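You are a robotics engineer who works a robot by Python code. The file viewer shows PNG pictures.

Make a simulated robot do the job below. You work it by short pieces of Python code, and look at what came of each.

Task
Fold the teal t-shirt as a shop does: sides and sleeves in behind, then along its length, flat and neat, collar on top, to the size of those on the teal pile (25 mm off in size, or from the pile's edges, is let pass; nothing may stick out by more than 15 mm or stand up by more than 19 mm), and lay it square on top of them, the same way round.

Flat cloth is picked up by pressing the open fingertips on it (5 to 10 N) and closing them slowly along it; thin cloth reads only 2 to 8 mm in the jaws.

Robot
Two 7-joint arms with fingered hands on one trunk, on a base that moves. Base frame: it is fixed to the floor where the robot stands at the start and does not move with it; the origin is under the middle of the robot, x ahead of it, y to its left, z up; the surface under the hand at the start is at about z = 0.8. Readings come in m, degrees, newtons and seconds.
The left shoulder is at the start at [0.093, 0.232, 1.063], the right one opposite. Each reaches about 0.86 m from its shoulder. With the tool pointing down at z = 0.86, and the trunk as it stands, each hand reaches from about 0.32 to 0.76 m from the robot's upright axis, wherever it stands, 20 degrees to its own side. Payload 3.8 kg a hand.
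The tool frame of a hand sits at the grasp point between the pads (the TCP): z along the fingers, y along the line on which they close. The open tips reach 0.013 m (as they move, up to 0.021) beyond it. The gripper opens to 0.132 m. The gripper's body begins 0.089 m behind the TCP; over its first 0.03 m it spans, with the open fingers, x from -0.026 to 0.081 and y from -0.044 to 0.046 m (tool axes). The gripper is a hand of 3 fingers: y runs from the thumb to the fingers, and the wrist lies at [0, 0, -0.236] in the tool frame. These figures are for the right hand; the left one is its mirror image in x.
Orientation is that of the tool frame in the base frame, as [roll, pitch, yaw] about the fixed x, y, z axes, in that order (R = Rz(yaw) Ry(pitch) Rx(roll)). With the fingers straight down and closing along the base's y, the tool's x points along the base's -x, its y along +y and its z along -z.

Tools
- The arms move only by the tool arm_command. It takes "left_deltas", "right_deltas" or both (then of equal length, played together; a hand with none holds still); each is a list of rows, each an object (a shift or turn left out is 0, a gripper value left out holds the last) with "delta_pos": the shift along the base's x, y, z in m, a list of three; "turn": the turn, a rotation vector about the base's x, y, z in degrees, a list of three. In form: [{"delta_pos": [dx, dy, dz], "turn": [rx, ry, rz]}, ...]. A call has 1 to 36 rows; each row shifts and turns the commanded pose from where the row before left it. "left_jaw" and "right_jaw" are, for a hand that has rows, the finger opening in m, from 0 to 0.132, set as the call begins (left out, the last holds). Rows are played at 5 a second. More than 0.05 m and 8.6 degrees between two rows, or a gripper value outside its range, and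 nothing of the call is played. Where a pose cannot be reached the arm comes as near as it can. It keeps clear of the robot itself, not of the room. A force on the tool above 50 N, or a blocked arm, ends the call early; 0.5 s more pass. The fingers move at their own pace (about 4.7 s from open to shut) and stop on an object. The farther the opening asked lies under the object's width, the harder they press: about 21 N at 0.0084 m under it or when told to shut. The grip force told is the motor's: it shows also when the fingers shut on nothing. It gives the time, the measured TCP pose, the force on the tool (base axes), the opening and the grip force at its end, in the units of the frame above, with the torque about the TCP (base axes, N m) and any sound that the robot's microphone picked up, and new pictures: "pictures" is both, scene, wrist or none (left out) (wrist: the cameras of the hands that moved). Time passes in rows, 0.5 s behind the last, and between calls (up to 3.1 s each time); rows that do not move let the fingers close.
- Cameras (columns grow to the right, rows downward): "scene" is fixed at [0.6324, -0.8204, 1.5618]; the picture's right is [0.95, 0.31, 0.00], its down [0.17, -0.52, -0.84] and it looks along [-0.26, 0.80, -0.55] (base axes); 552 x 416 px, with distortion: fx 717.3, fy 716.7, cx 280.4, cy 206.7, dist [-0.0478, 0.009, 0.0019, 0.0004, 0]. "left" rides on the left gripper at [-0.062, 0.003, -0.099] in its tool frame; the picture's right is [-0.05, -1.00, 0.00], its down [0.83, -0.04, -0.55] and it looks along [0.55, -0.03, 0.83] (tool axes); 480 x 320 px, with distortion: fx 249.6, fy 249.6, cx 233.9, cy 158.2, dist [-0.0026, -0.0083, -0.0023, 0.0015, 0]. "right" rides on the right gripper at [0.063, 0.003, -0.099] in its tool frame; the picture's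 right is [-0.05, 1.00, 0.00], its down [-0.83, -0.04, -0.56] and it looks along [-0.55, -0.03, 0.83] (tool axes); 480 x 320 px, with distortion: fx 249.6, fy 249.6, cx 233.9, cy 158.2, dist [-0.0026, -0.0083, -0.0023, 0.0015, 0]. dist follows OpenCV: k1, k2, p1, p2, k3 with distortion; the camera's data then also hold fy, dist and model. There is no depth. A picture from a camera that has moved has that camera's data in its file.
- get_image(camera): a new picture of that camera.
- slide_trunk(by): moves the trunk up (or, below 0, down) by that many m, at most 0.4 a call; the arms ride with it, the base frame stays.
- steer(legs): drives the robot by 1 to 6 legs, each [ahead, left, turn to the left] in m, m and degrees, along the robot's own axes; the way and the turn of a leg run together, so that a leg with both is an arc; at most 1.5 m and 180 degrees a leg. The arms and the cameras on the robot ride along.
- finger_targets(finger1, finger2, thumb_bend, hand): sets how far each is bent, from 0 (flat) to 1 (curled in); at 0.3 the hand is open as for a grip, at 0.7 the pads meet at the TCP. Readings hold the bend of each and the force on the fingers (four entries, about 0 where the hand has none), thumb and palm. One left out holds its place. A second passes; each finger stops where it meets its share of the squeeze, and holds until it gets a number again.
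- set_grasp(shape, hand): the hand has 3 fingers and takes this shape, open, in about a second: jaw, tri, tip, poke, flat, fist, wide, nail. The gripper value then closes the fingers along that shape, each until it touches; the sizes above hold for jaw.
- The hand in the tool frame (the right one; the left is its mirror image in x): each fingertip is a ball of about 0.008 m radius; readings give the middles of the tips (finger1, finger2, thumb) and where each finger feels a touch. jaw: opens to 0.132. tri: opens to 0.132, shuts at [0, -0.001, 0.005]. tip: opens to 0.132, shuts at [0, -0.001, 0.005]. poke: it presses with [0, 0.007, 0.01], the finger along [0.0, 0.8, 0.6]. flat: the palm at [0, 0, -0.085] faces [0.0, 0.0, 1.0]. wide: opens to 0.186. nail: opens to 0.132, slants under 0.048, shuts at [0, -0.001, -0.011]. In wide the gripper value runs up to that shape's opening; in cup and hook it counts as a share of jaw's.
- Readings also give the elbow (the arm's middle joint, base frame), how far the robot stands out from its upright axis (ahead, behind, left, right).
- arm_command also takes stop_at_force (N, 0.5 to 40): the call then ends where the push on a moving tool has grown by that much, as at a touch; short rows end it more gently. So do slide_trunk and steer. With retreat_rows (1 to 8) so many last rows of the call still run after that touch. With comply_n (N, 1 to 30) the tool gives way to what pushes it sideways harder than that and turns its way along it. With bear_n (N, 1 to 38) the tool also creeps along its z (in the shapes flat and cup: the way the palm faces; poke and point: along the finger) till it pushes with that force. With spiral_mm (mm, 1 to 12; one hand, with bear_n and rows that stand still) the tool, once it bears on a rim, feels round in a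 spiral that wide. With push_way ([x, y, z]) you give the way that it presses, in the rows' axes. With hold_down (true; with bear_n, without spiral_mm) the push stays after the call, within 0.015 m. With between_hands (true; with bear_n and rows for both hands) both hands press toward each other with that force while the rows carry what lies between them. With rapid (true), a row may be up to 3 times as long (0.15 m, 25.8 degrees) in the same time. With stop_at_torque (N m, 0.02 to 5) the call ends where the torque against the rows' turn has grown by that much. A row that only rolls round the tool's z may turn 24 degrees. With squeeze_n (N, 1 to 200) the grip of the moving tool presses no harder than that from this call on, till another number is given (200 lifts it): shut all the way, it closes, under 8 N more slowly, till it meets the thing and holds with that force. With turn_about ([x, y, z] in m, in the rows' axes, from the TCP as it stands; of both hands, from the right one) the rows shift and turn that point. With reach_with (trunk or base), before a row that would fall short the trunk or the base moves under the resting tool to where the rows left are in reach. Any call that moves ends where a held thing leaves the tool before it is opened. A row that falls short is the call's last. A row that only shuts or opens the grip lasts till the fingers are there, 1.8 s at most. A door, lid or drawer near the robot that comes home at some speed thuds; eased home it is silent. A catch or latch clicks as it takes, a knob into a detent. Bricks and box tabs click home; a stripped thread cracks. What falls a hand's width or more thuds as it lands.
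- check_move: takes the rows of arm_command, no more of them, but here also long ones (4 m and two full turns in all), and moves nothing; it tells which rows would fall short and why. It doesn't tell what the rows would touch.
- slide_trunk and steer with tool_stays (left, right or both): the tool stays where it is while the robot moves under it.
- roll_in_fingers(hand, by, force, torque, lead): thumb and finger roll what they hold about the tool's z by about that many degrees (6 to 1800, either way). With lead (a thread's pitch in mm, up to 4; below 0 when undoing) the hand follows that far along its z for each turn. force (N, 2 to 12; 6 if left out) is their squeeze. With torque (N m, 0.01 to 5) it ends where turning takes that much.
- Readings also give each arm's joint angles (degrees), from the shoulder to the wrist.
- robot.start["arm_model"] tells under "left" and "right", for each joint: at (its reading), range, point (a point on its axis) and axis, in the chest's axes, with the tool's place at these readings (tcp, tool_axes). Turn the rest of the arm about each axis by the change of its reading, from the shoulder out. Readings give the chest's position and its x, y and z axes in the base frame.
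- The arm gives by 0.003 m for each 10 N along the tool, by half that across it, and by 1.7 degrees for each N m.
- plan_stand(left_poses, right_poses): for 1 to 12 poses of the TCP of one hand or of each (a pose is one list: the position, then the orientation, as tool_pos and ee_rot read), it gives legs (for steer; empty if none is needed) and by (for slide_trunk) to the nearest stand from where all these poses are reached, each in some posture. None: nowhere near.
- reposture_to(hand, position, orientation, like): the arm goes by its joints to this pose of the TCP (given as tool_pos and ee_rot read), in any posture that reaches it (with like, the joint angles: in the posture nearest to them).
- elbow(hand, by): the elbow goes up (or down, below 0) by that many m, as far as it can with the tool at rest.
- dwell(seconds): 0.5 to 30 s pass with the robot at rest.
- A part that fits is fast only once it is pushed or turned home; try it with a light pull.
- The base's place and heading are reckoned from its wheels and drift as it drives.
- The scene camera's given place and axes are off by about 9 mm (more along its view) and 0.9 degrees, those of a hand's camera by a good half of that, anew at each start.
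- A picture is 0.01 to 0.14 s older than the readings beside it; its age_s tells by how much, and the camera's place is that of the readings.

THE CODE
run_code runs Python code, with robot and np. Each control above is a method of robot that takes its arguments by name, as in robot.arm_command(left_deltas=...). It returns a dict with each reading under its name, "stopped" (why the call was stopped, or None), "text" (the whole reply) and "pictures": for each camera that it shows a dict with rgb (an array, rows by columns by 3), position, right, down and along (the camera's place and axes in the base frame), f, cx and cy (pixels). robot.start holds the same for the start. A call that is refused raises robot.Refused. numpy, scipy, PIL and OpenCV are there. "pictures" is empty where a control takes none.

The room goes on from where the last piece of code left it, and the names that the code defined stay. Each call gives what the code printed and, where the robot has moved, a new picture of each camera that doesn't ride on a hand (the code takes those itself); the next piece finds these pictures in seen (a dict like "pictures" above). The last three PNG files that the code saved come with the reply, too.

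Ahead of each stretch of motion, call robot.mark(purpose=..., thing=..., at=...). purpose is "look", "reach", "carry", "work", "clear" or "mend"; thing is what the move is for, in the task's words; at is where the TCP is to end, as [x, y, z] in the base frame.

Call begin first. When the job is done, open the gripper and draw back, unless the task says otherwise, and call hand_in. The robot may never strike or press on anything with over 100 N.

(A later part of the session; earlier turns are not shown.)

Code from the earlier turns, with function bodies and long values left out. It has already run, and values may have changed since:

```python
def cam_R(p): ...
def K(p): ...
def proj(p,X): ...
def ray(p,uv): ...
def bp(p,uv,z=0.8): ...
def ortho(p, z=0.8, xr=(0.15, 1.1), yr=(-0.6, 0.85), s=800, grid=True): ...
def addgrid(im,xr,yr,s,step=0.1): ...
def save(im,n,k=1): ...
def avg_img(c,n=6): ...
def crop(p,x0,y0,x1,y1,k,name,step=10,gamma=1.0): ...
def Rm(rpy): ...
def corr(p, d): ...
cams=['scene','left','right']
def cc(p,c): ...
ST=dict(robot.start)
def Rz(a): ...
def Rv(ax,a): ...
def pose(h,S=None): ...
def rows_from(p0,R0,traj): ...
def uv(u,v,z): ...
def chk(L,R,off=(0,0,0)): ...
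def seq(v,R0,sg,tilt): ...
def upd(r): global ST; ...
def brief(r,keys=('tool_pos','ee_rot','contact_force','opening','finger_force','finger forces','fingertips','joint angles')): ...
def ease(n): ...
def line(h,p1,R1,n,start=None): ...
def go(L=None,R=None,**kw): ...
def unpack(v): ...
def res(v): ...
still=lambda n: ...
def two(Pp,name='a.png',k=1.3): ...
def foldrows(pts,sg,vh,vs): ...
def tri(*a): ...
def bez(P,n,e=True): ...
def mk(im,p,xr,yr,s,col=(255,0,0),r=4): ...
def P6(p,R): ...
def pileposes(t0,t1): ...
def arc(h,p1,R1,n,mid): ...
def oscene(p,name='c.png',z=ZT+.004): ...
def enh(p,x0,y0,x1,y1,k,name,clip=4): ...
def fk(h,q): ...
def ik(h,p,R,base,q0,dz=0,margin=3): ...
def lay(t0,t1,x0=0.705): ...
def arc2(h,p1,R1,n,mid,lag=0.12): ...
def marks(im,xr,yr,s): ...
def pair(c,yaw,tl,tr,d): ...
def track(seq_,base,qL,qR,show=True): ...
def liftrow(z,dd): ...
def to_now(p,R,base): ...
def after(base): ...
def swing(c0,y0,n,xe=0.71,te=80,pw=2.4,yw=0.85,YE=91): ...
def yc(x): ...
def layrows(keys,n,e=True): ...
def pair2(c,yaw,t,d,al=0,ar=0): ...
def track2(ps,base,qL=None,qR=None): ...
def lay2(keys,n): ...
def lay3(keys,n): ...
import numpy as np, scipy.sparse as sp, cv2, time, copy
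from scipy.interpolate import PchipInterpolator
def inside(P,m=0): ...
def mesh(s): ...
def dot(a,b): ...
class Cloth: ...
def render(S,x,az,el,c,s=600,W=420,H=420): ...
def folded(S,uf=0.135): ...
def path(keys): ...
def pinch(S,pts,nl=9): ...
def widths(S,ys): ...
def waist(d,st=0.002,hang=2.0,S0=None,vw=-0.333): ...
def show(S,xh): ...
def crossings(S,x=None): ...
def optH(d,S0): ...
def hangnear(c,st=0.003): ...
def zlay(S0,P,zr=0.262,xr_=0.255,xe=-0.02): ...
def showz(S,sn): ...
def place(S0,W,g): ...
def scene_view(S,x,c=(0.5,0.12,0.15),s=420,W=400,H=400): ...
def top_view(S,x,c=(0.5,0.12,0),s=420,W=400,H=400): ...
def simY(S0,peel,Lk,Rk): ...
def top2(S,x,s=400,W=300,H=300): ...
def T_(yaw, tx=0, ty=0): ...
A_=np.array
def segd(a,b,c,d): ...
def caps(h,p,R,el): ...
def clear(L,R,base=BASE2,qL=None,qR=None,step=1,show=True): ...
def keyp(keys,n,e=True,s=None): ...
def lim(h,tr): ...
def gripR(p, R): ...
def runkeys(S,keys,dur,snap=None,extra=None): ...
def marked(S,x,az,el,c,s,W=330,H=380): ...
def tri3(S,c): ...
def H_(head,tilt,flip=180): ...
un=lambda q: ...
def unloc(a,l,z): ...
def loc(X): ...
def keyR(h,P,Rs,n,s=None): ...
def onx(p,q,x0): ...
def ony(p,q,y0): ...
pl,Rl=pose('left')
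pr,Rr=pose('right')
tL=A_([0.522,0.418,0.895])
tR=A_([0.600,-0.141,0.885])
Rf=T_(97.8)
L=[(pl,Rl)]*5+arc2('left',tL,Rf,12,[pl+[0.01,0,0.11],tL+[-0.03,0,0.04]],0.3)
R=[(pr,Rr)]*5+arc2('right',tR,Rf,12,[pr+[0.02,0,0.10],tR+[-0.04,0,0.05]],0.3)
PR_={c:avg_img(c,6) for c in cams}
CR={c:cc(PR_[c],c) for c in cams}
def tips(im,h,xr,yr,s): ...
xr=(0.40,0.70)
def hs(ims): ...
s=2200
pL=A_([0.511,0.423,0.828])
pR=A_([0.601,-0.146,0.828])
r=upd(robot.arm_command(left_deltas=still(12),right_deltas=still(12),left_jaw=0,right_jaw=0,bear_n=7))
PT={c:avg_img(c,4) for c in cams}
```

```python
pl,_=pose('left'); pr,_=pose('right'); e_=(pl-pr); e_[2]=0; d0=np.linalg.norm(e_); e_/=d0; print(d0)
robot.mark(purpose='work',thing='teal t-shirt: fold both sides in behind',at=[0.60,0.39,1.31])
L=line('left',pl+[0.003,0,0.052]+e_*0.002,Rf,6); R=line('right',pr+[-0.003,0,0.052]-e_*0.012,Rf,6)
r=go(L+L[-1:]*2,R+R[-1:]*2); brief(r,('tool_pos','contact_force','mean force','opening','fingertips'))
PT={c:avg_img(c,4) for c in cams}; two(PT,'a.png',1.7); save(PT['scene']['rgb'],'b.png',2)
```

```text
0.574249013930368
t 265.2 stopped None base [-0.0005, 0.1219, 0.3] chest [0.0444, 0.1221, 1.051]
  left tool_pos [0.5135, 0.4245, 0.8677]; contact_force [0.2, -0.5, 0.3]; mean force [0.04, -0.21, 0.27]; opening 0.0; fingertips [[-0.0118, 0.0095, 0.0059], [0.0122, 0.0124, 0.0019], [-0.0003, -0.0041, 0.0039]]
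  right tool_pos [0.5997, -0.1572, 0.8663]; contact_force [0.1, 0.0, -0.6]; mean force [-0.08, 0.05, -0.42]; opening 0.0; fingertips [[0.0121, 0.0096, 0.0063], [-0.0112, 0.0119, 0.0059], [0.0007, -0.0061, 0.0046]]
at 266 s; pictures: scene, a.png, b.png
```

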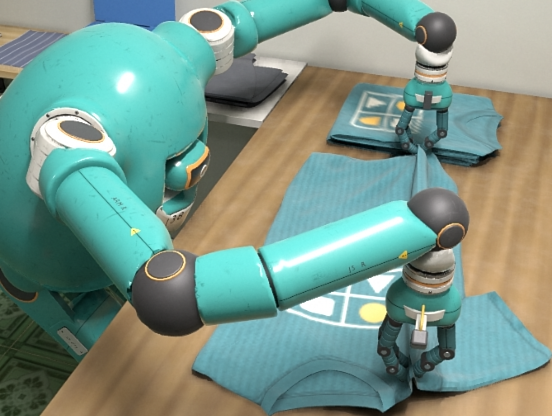

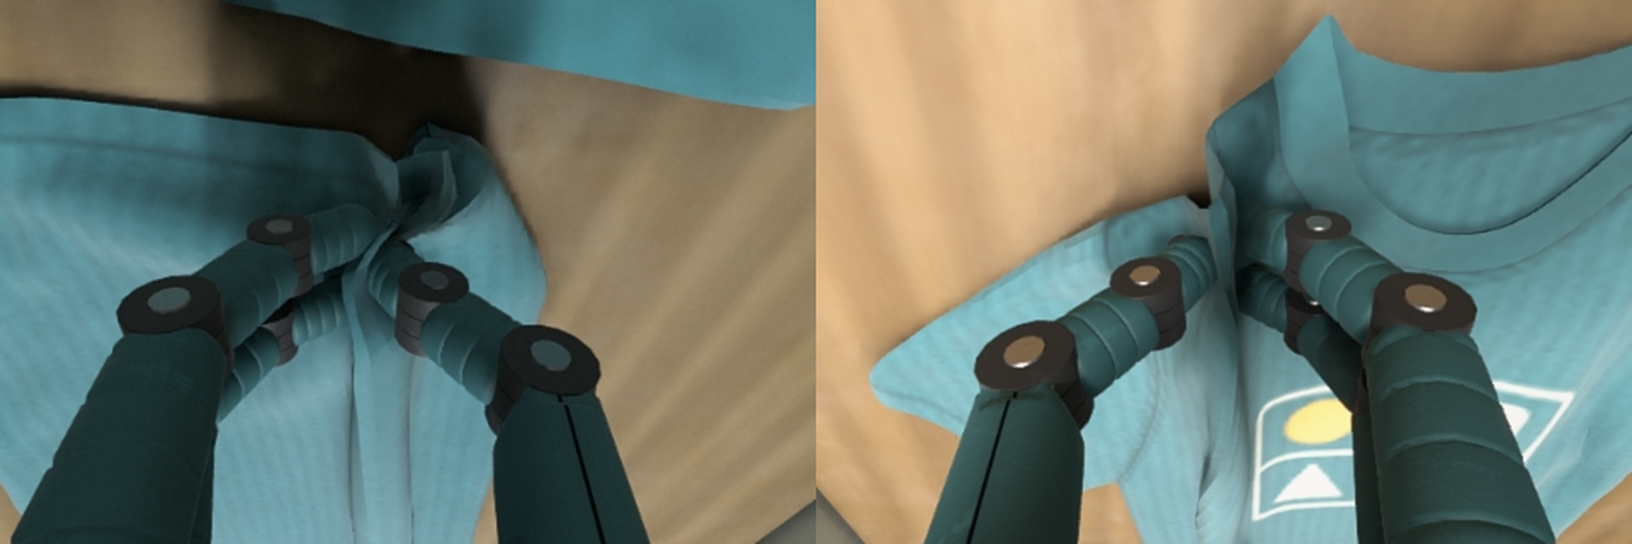

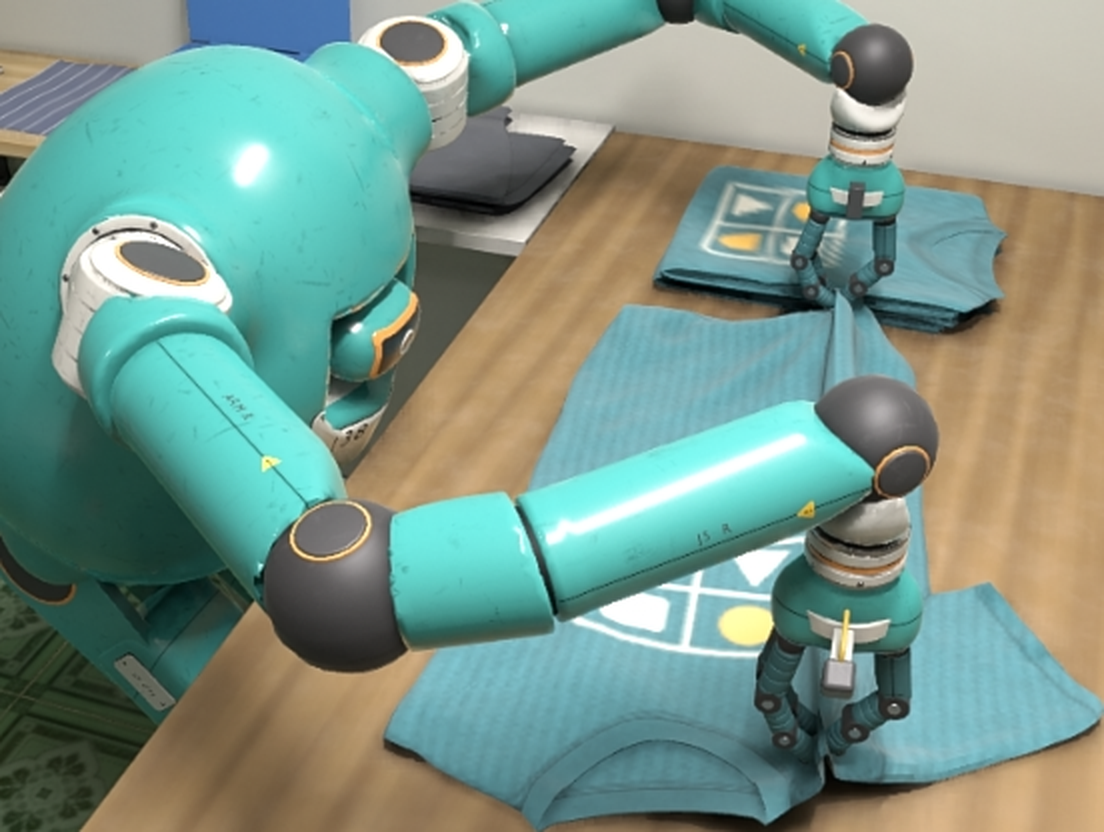

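```python
DD=0.592
def pr2(c,yaw,t,d=None,dz=0,dy=0):
    d=d or DD; e=Rz(yaw)@A_([1.,0,0]); c=A_(c,float); R=Rz(yaw-90)@T_(90,t); h=np.sqrt(d*d-dz*dz)/2
    return (c+e*h+[0,0,dz/2],R),(c-e*h-[0,0,dz/2],R)
def prk(keys,n,s=None):
    keys=np.array(keys,float)
    if s is None: s=np.r_[0,np.cumsum(np.linalg.norm(np.diff(keys[:,:3],axis=0),axis=1))]; s/=s[-1]
    f=PchipInterpolator(s,keys); ps=[pr2(k[:3],k[3],k[4],k[5],k[6]) for k in f(ease(n))]
    return [a for a,b in ps],[b for a,b in ps]
pl,_=pose('left'); pr,_=pose('right'); c0=(pl+pr)/2; yaw0=np.degrees(np.arctan2(*(pl-pr)[1::-1])); print(c0,yaw0)
L,R=prk([(*c0+[0,0,0.002],yaw0,0,0.588,0),(0.535,0.115,1.02,95,17,0.591,0),(0.555,0.10,1.19,91.5,42,0.592,0),(0.595,0.095,1.31,90,58,0.592,0)],24)
print(lim('left',L),lim('right',R)); chk(L,R)
r=go(L,R); brief(r)
PU={c:avg_img(c,1) for c in cams}; PU={c:avg_img(c,6) for c in cams}; CU={c:cc(PU[c],c) for c in cams}
def twoe(P,name,k=1.7):
    q=np.hstack([P['left']['rgb'],P['right']['rgb']]); lab=cv2.cvtColor(q,cv2.COLOR_RGB2LAB); lab[...,0]=cv2.createCLAHE(3,(8,3)).apply(lab[...,0]); save(cv2.cvtColor(lab,cv2.COLOR_LAB2RGB),name,k)
twoe(PU,'a.png'); enh(PU['scene'],380,0,552,400,3.5,'b.png',2)
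```

```text
[0.5566 0.1336 0.867 ] 98.4291108263672
(np.float64(0.024), np.float64(3.6)) (np.float64(0.024), np.float64(3.6))
every row is in reach
left fingertips at the last pose, as now bent (base frame): [[0.596, 0.403, 1.299], [0.59, 0.379, 1.298], [0.6, 0.391, 1.31]]
right fingertips at the last pose, as now bent (base frame): [[0.594, -0.214, 1.298], [0.593, -0.19, 1.296], [0.602, -0.202, 1.312]]
t 270.8 stopped None base [-0.0005, 0.1219, 0.3] chest [0.0445, 0.1223, 1.0498]
  left tool_pos [0.5956, 0.3907, 1.3094]; ee_rot [-122.2, -0.2, -90.1]; contact_force [-0.1, -0.4, 0.0]; opening 0.0; finger_force 20.9; finger forces [0.0, 0.1, 0.0, 0.1, 0.0, 0.0]; fingertips [[-0.0112, 0.008, 0.0064], [0.0122, 0.0124, 0.0019], [-0.0003, -0.0041, 0.0039]]; joint angles [143.3, 76.9, -53.9, 89.4, -105.2, 95.1, 40.8]
  right tool_pos [0.5953, -0.201, 1.3092]; ee_rot [-121.9, 0.0, -90.4]; contact_force [-1.1, 0.5, -1.7]; opening 0.0; finger_force 21.3; finger forces [0.1, 0.0, 0.0, 0.0, 0.0, 0.1]; fingertips [[0.0121, 0.0096, 0.0063], [-0.0122, 0.01, 0.0054], [-0.0002, -0.0066, 0.0051]]; joint angles [132.8, 79.3, -38.5, 87.8, 70.5, -99.3, -147.3]
at 272 s; pictures: scene, a.png, b.png
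```

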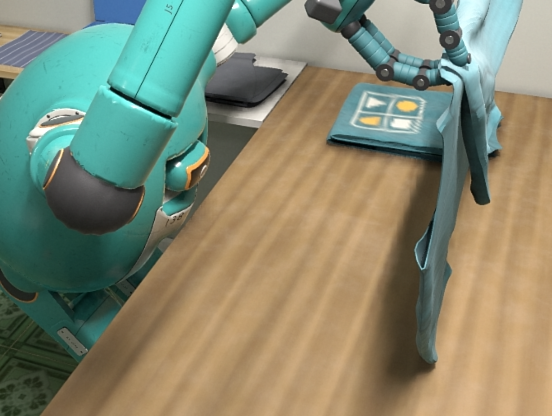

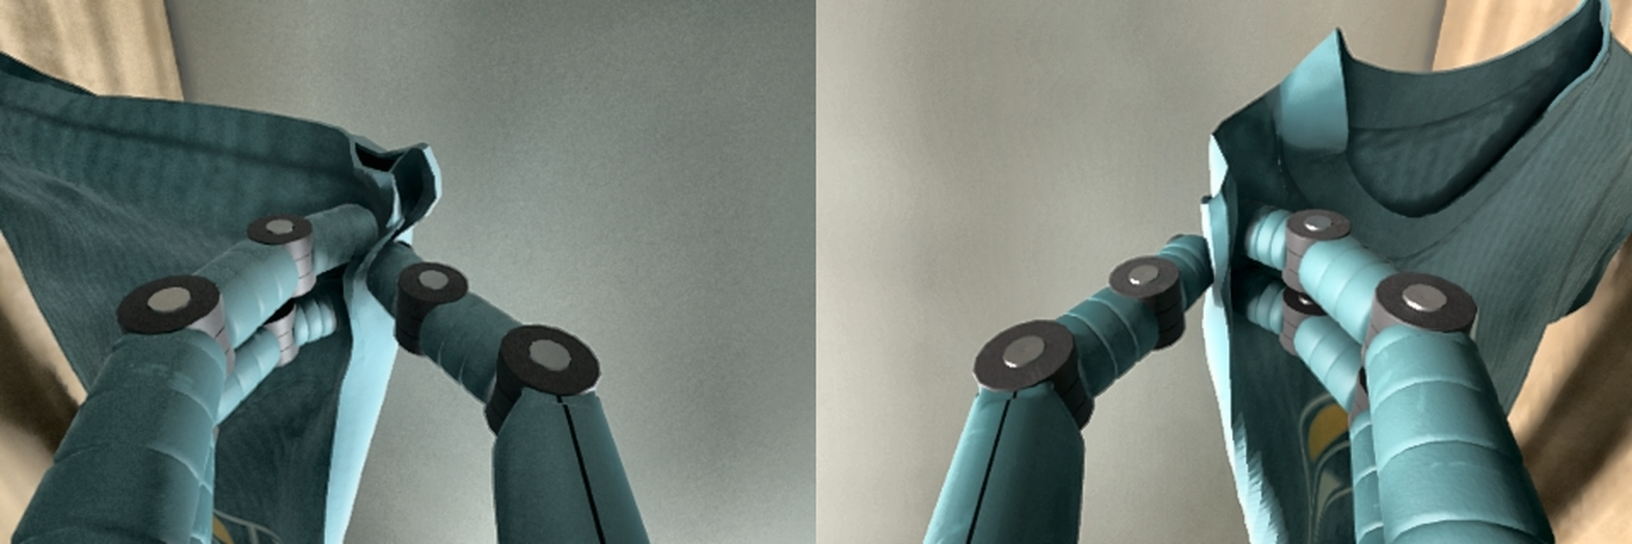

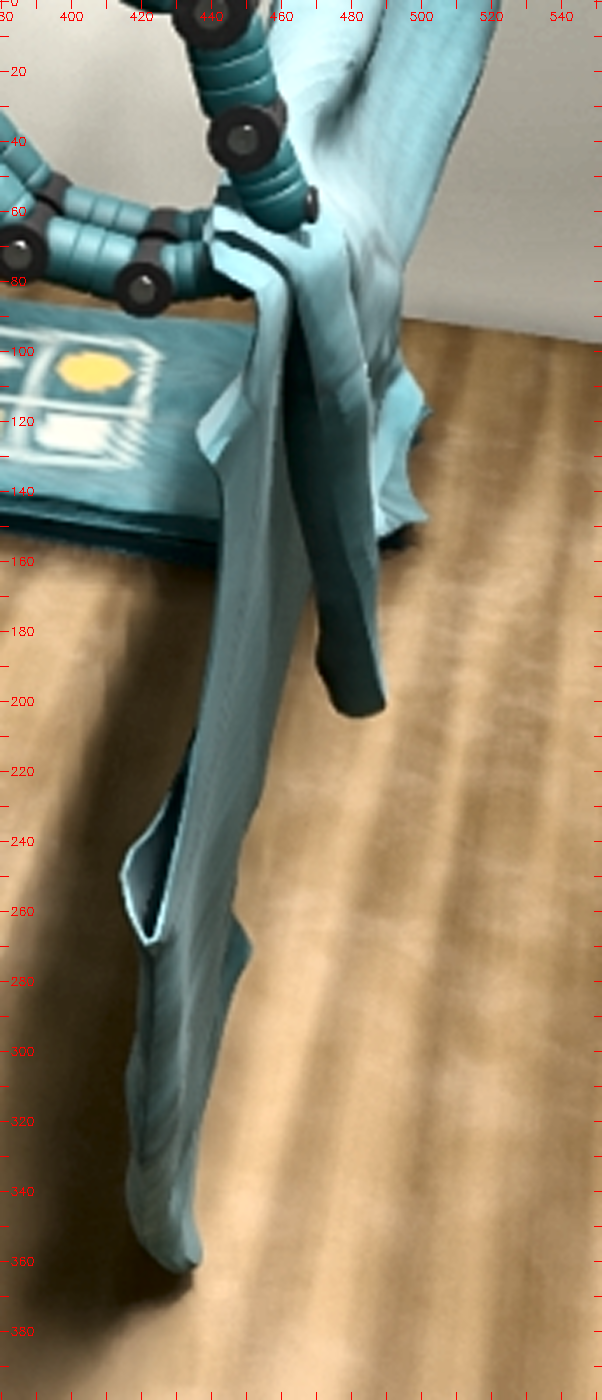

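```python
enh(PU['right'],230,0,480,160,4.5,'a.png',3); enh(PU['left'],0,0,280,300,3,'b.png',3)
for a,b in(((436,124),(306.5,17.6)),((423,269),(462,-4)),((414,250),(465,33))):
    X,e=tri((CU['scene'],a),(CU['right'],b)); print(a,b,X.round(3),e)
for y0 in(-0.12,-0.1,-0.08,-0.06): print(y0,ony(CU['scene'],[(432,363),(480,204)],y0).round(3).tolist())
for y0 in(-0.27,-0.26,-0.25): print(y0,ony(CU['scene'],[(436,124),(423,269)],y0).round(3).tolist())
print(onx(CU['left'],[(0,31),(57,56),(205,76),(0,150),(50,237)],0.615).round(3))
```

```text
(436, 124) (306.5, 17.6) [ 0.592 -0.255  1.268] [[-0.0, 0.0], [-0.1, 0.1]]
(423, 269) (462, -4) [ 0.599 -0.255  1.107] [[-0.2, 0.0], [-0.4, 0.2]]
(414, 250) (465, 33) [ 0.586 -0.232  1.111] [[0.4, -0.1], [0.8, -0.1]]
-0.12 [[0.621, -0.12, 0.845], [0.642, -0.12, 1.108]]
-0.1 [[0.62, -0.1, 0.825], [0.643, -0.1, 1.095]]
-0.08 [[0.62, -0.08, 0.804], [0.643, -0.08, 1.083]]
-0.06 [[0.619, -0.06, 0.784], [0.643, -0.06, 1.07]]
-0.27 [[0.593, -0.27, 1.276], [0.6, -0.27, 1.119]]
-0.26 [[0.592, -0.26, 1.271], [0.599, -0.26, 1.111]]
-0.25 [[0.591, -0.25, 1.266], [0.599, -0.25, 1.103]]
[[ 0.615  0.418  1.049]
 [ 0.615  0.41   1.14 ]
 [ 0.615  0.422  1.284]
 [ 0.615  0.212  0.842]
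 [ 0.615 -0.003  0.861]]
at 272 s; pictures: a.png, b.png
```

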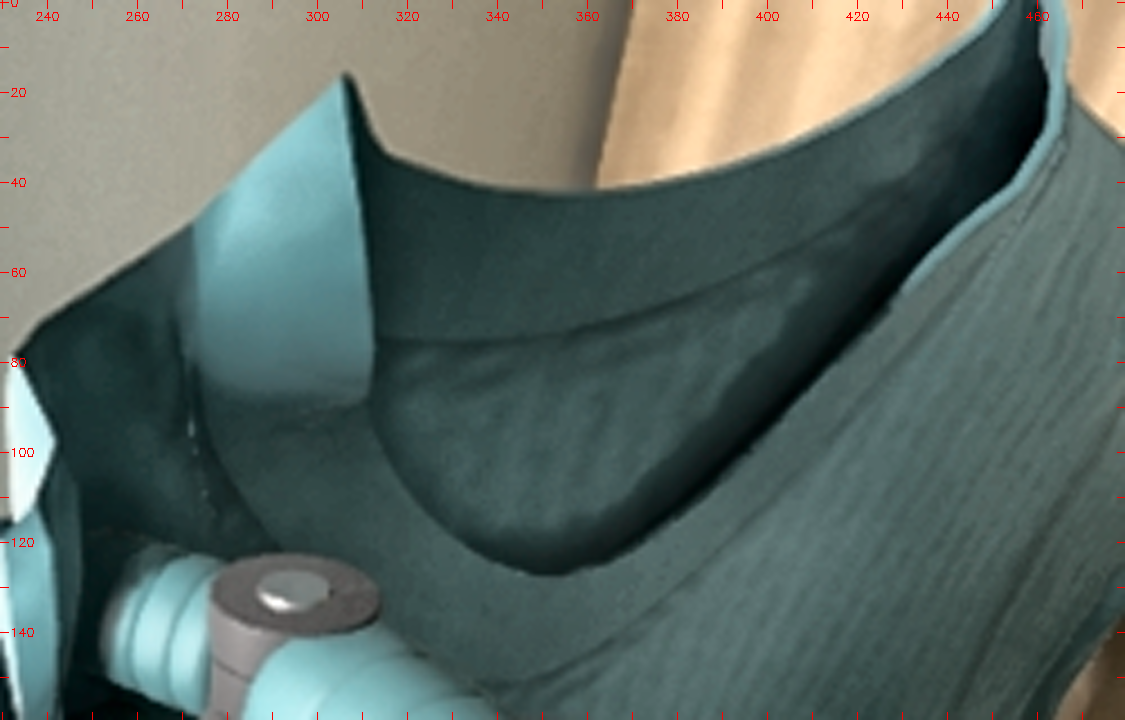

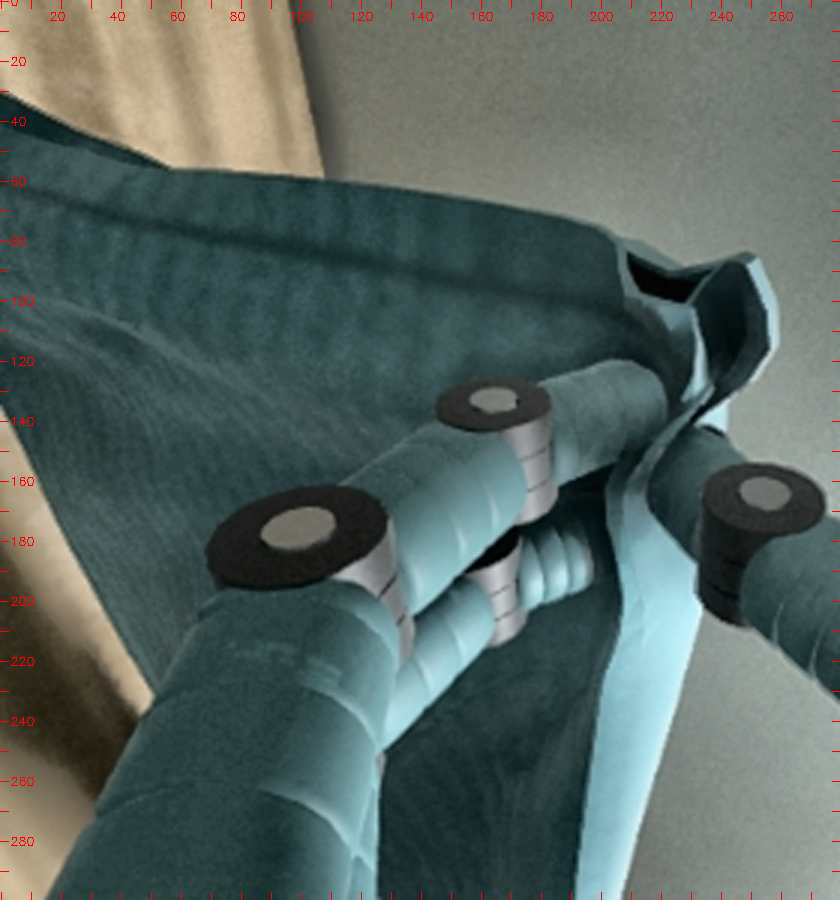

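```python
YC=0.095
L1,R1=prk([(0.595,YC,1.309,90,58,DD,0),(0.53,YC,1.238,90,49,DD,0),(0.44,YC,1.147,90,35,DD,0),(0.365,YC,1.070,90,22,DD,0)],16)
L2,R2=prk([(0.365,YC,1.070,90,22,DD,0),(0.425,YC,1.028,90,16,DD,0),(0.51,YC,0.94,90,4,DD,0),(0.595,YC,0.850,90,-8,DD,0)],17)
L=L1+L2; R=R1+R2; print(lim('left',L),lim('right',R)); chk(L+[pr2([0.64,YC,0.831],90,-14)[0]],R+[pr2([0.64,YC,0.831],90,-14)[1]])
```

```text
(np.float64(0.026), np.float64(2.9)) (np.float64(0.026), np.float64(2.9))
every row is in reach
left fingertips at the last pose, as now bent (base frame): [[0.63, 0.403, 0.827], [0.628, 0.379, 0.832], [0.642, 0.391, 0.827]]
right fingertips at the last pose, as now bent (base frame): [[0.628, -0.214, 0.828], [0.629, -0.19, 0.829], [0.645, -0.202, 0.825]]
at 272 s; pictures: scene
```

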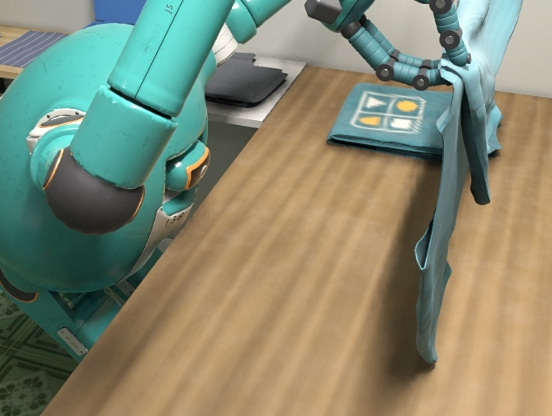

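```python
robot.mark(purpose='work',thing='teal t-shirt: lay the near side and sleeve under',at=[0.365,0.391,1.07])
r=go(L1,R1); brief(r,('tool_pos','contact_force','opening'))
PV={c:avg_img(c,5) for c in cams}; CV_={c:cc(PV[c],c) for c in cams}
twoe(PV,'a.png'); save(PV['scene']['rgb'],'b.png',2); save(ortho(CV_['scene'],0.81,(0.2,0.85),(-0.33,0.55),1200),'c.png')
```

```text
t 275.9 stopped None base [-0.0005, 0.1219, 0.3] chest [0.0445, 0.1222, 1.0501]
  left tool_pos [0.3644, 0.3916, 1.0702]; contact_force [0.0, 0.0, 0.0]; opening 0.0
  right tool_pos [0.3645, -0.2018, 1.0701]; contact_force [0.2, -0.3, -1.1]; opening 0.0
at 278 s; pictures: scene, a.png, b.png, c.png
```

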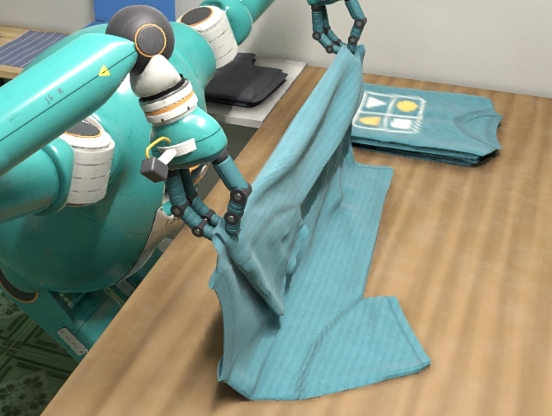

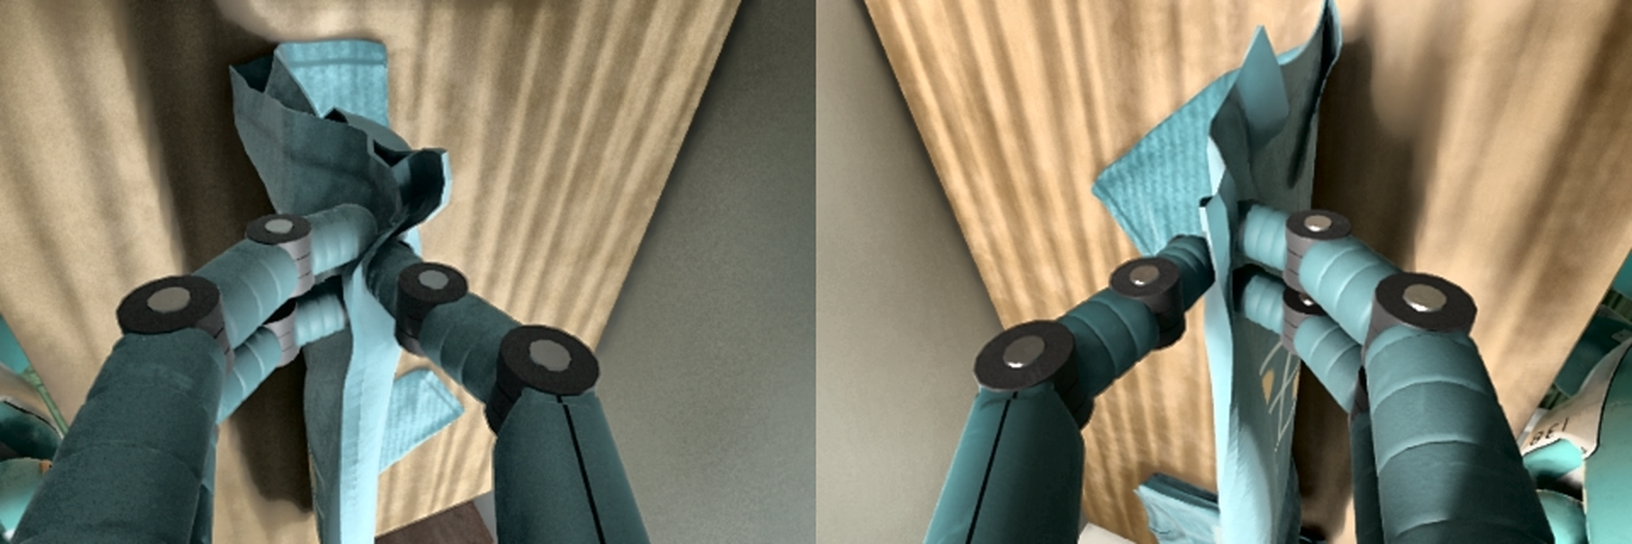

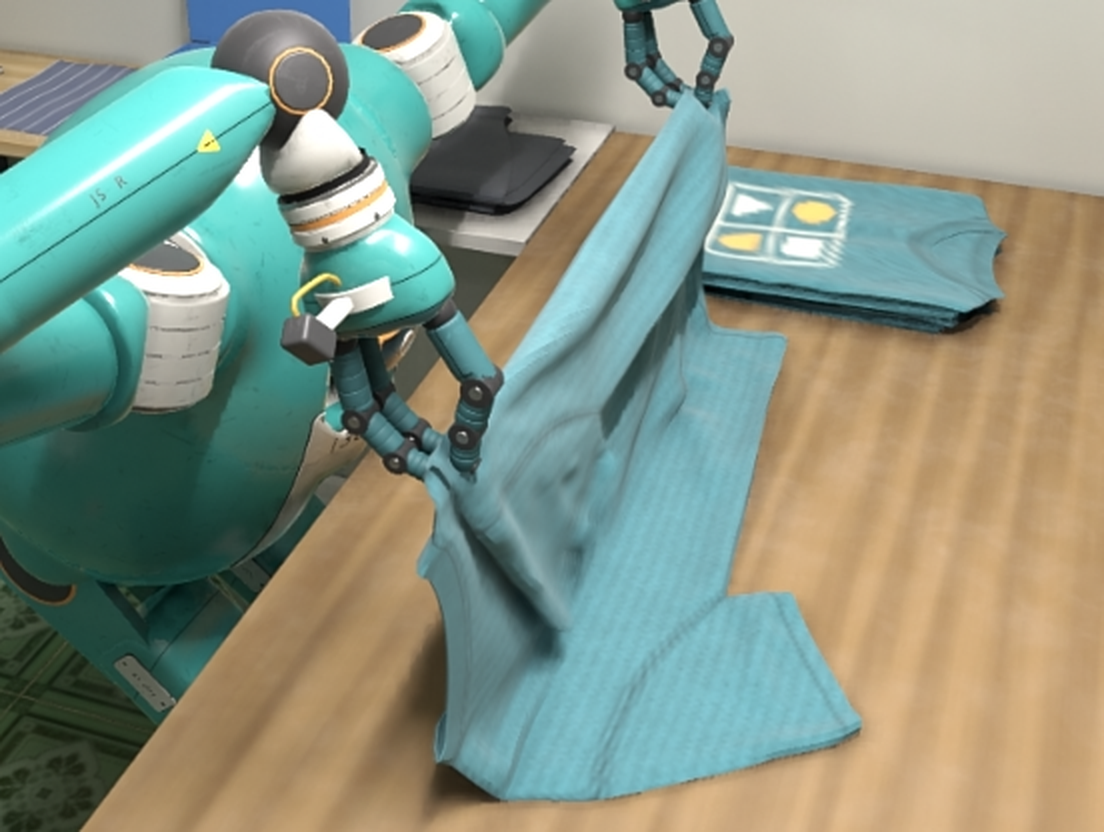

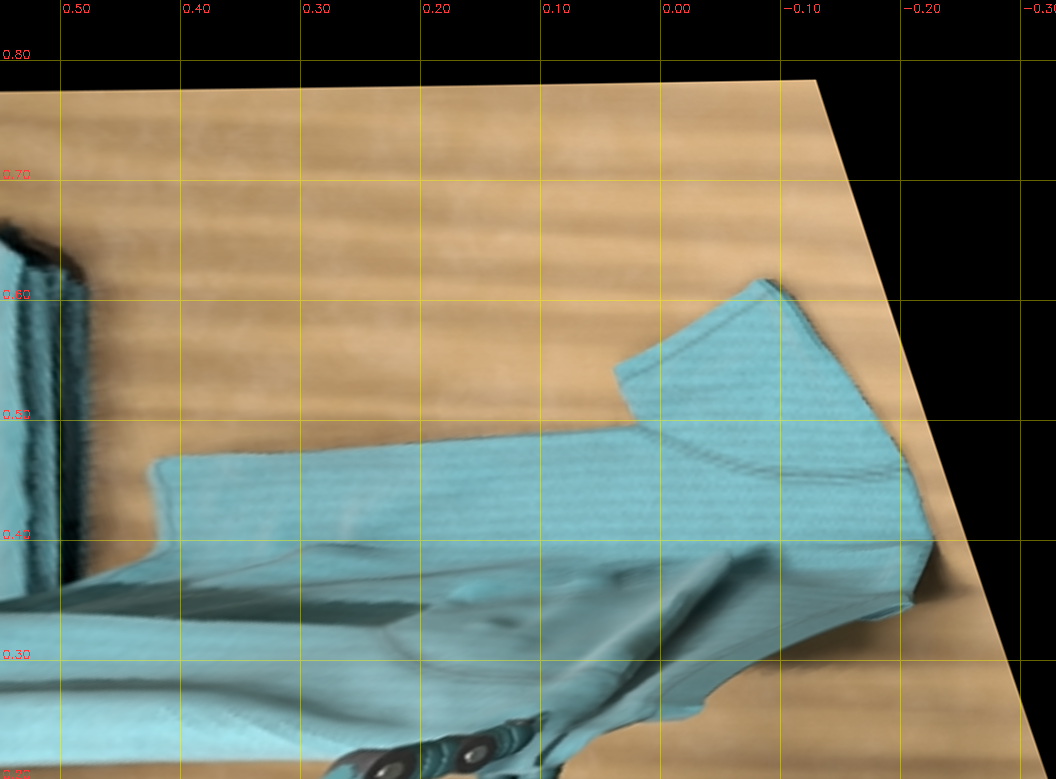

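```python
robot.mark(purpose='work',thing='teal t-shirt: lay the body over, far side and sleeve under',at=[0.595,0.391,0.85])
r=go(L2,R2); brief(r,('tool_pos','contact_force','opening'))
PW={c:avg_img(c,5) for c in cams}; CW={c:cc(PW[c],c) for c in cams}
twoe(PW,'a.png'); save(PW['scene']['rgb'],'b.png',2)
xr=(0.3,0.7); yr=(-0.3,0.5); s=1400
save(np.vstack([ortho(CW[c],0.815,xr,yr,s) for c in('scene','left','right')]),'c.png')
```

```text
t 281.5 stopped None base [-0.0005, 0.1219, 0.3] chest [0.0443, 0.1223, 1.0503]
  left tool_pos [0.5947, 0.3906, 0.8493]; contact_force [-0.3, 0.3, 0.3]; opening 0.0
  right tool_pos [0.5944, -0.2007, 0.8509]; contact_force [-0.2, -0.3, 0.2]; opening 0.0
at 282 s; pictures: scene, a.png, b.png, c.png
```

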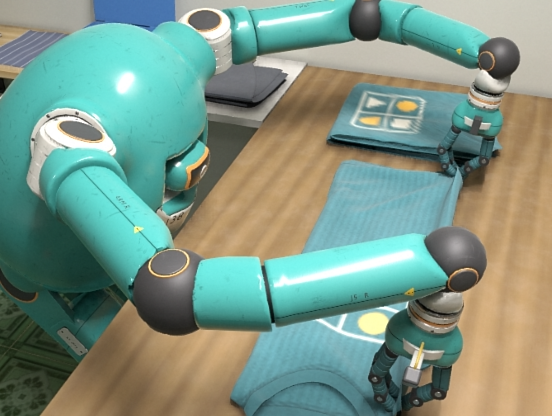

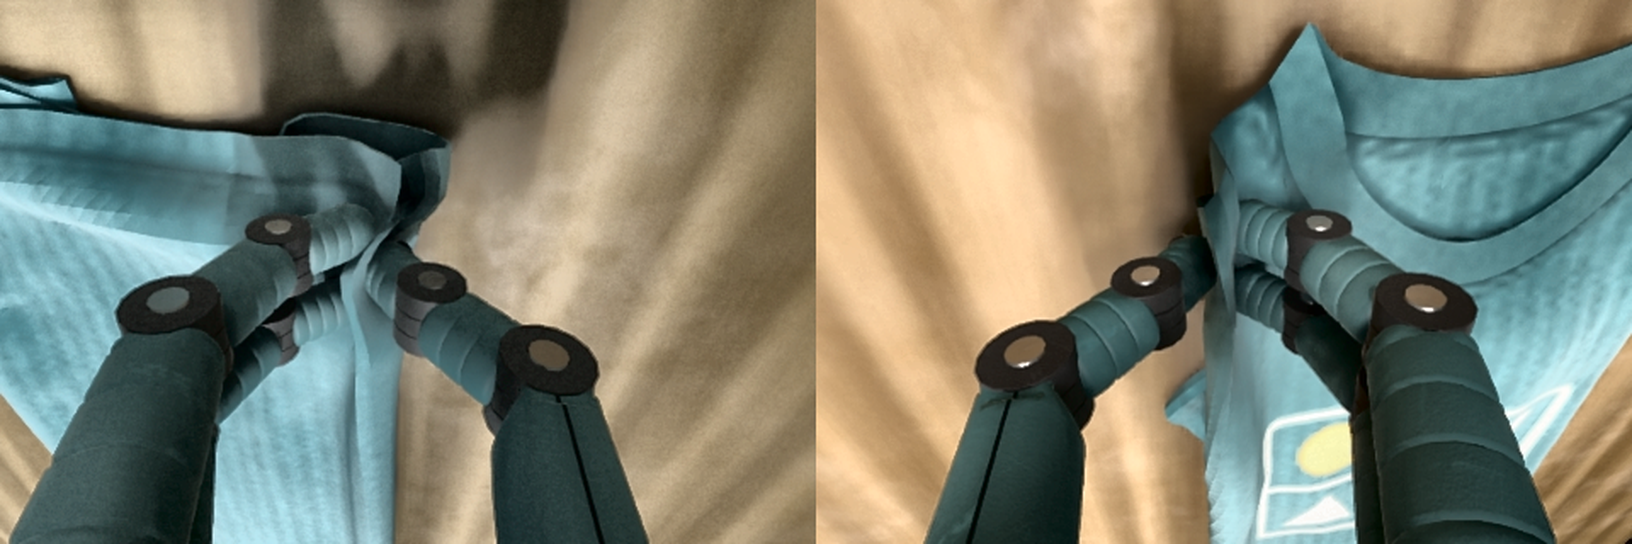

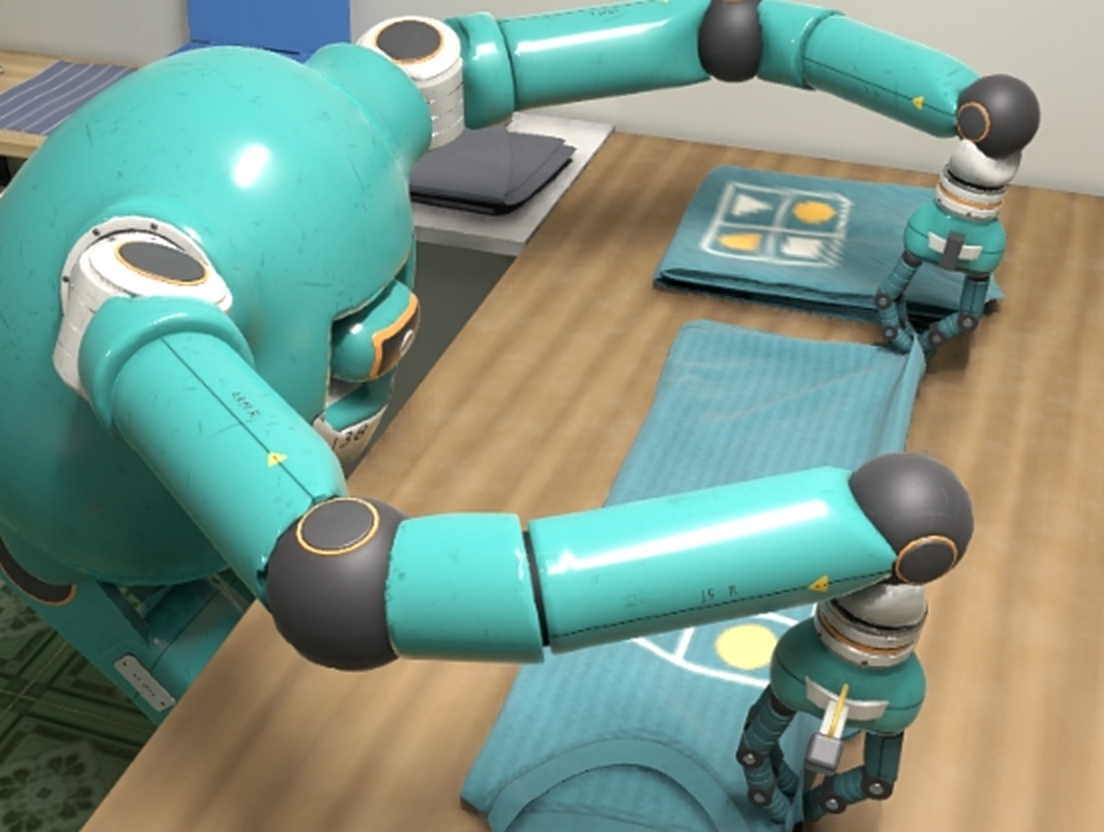

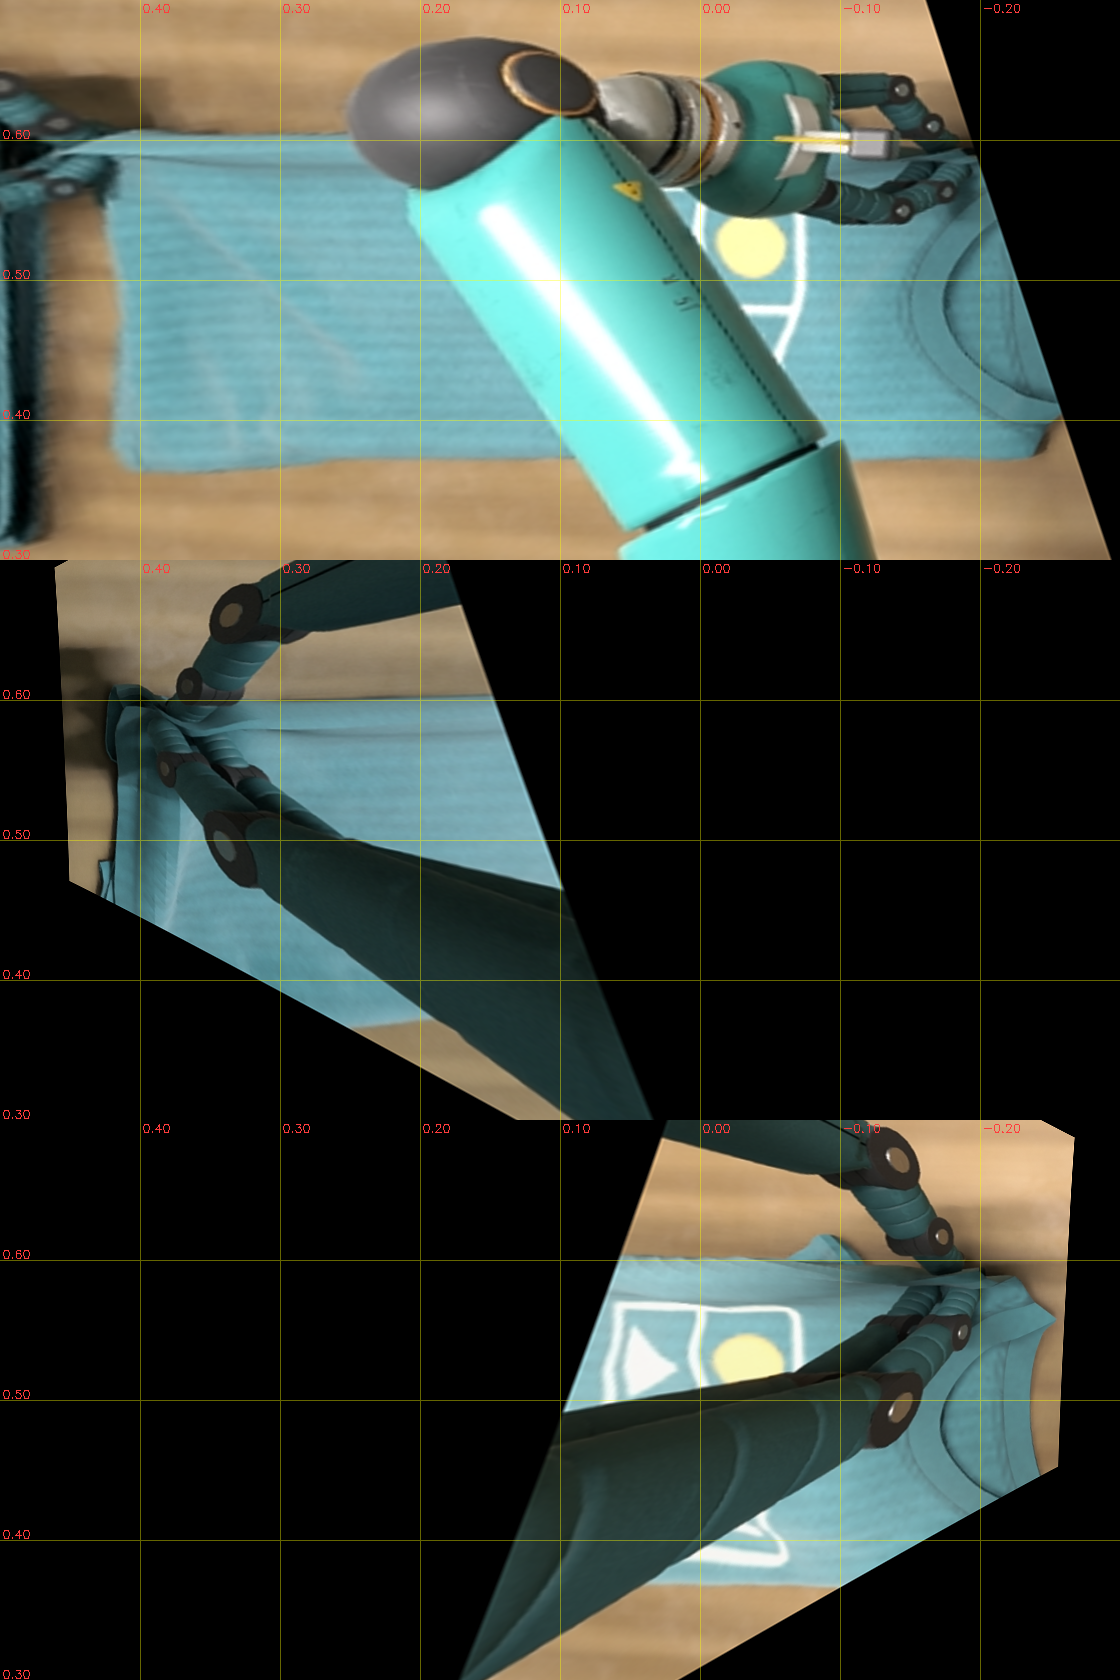

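```python
L,R=prk([(0.595,YC,0.850,90,-8,DD,0),(0.617,YC,0.840,90,-11,DD,0),(0.637,YC,0.835,90,-13,DD,0)],7)
robot.mark(purpose='work',thing='teal t-shirt: draw the folded body to width',at=[0.637,0.391,0.835])
r=go(L,R); brief(r,('tool_pos','contact_force','opening'))
PW={c:avg_img(c,5) for c in cams}; CW={c:cc(PW[c],c) for c in cams}
twoe(PW,'a.png'); save(PW['scene']['rgb'],'b.png',2)
save(np.vstack([ortho(CW[c],0.815,xr,yr,s) for c in('scene','left','right')]),'c.png')
```

```text
t 283.9 stopped None base [-0.0005, 0.1219, 0.3] chest [0.0442, 0.1222, 1.0503]
  left tool_pos [0.6372, 0.3903, 0.8357]; contact_force [-0.3, 0.2, 0.8]; opening 0.0
  right tool_pos [0.6373, -0.2009, 0.8344]; contact_force [-0.4, -0.5, -0.1]; opening 0.0
at 284 s; pictures: scene, a.png, b.png, c.png
```

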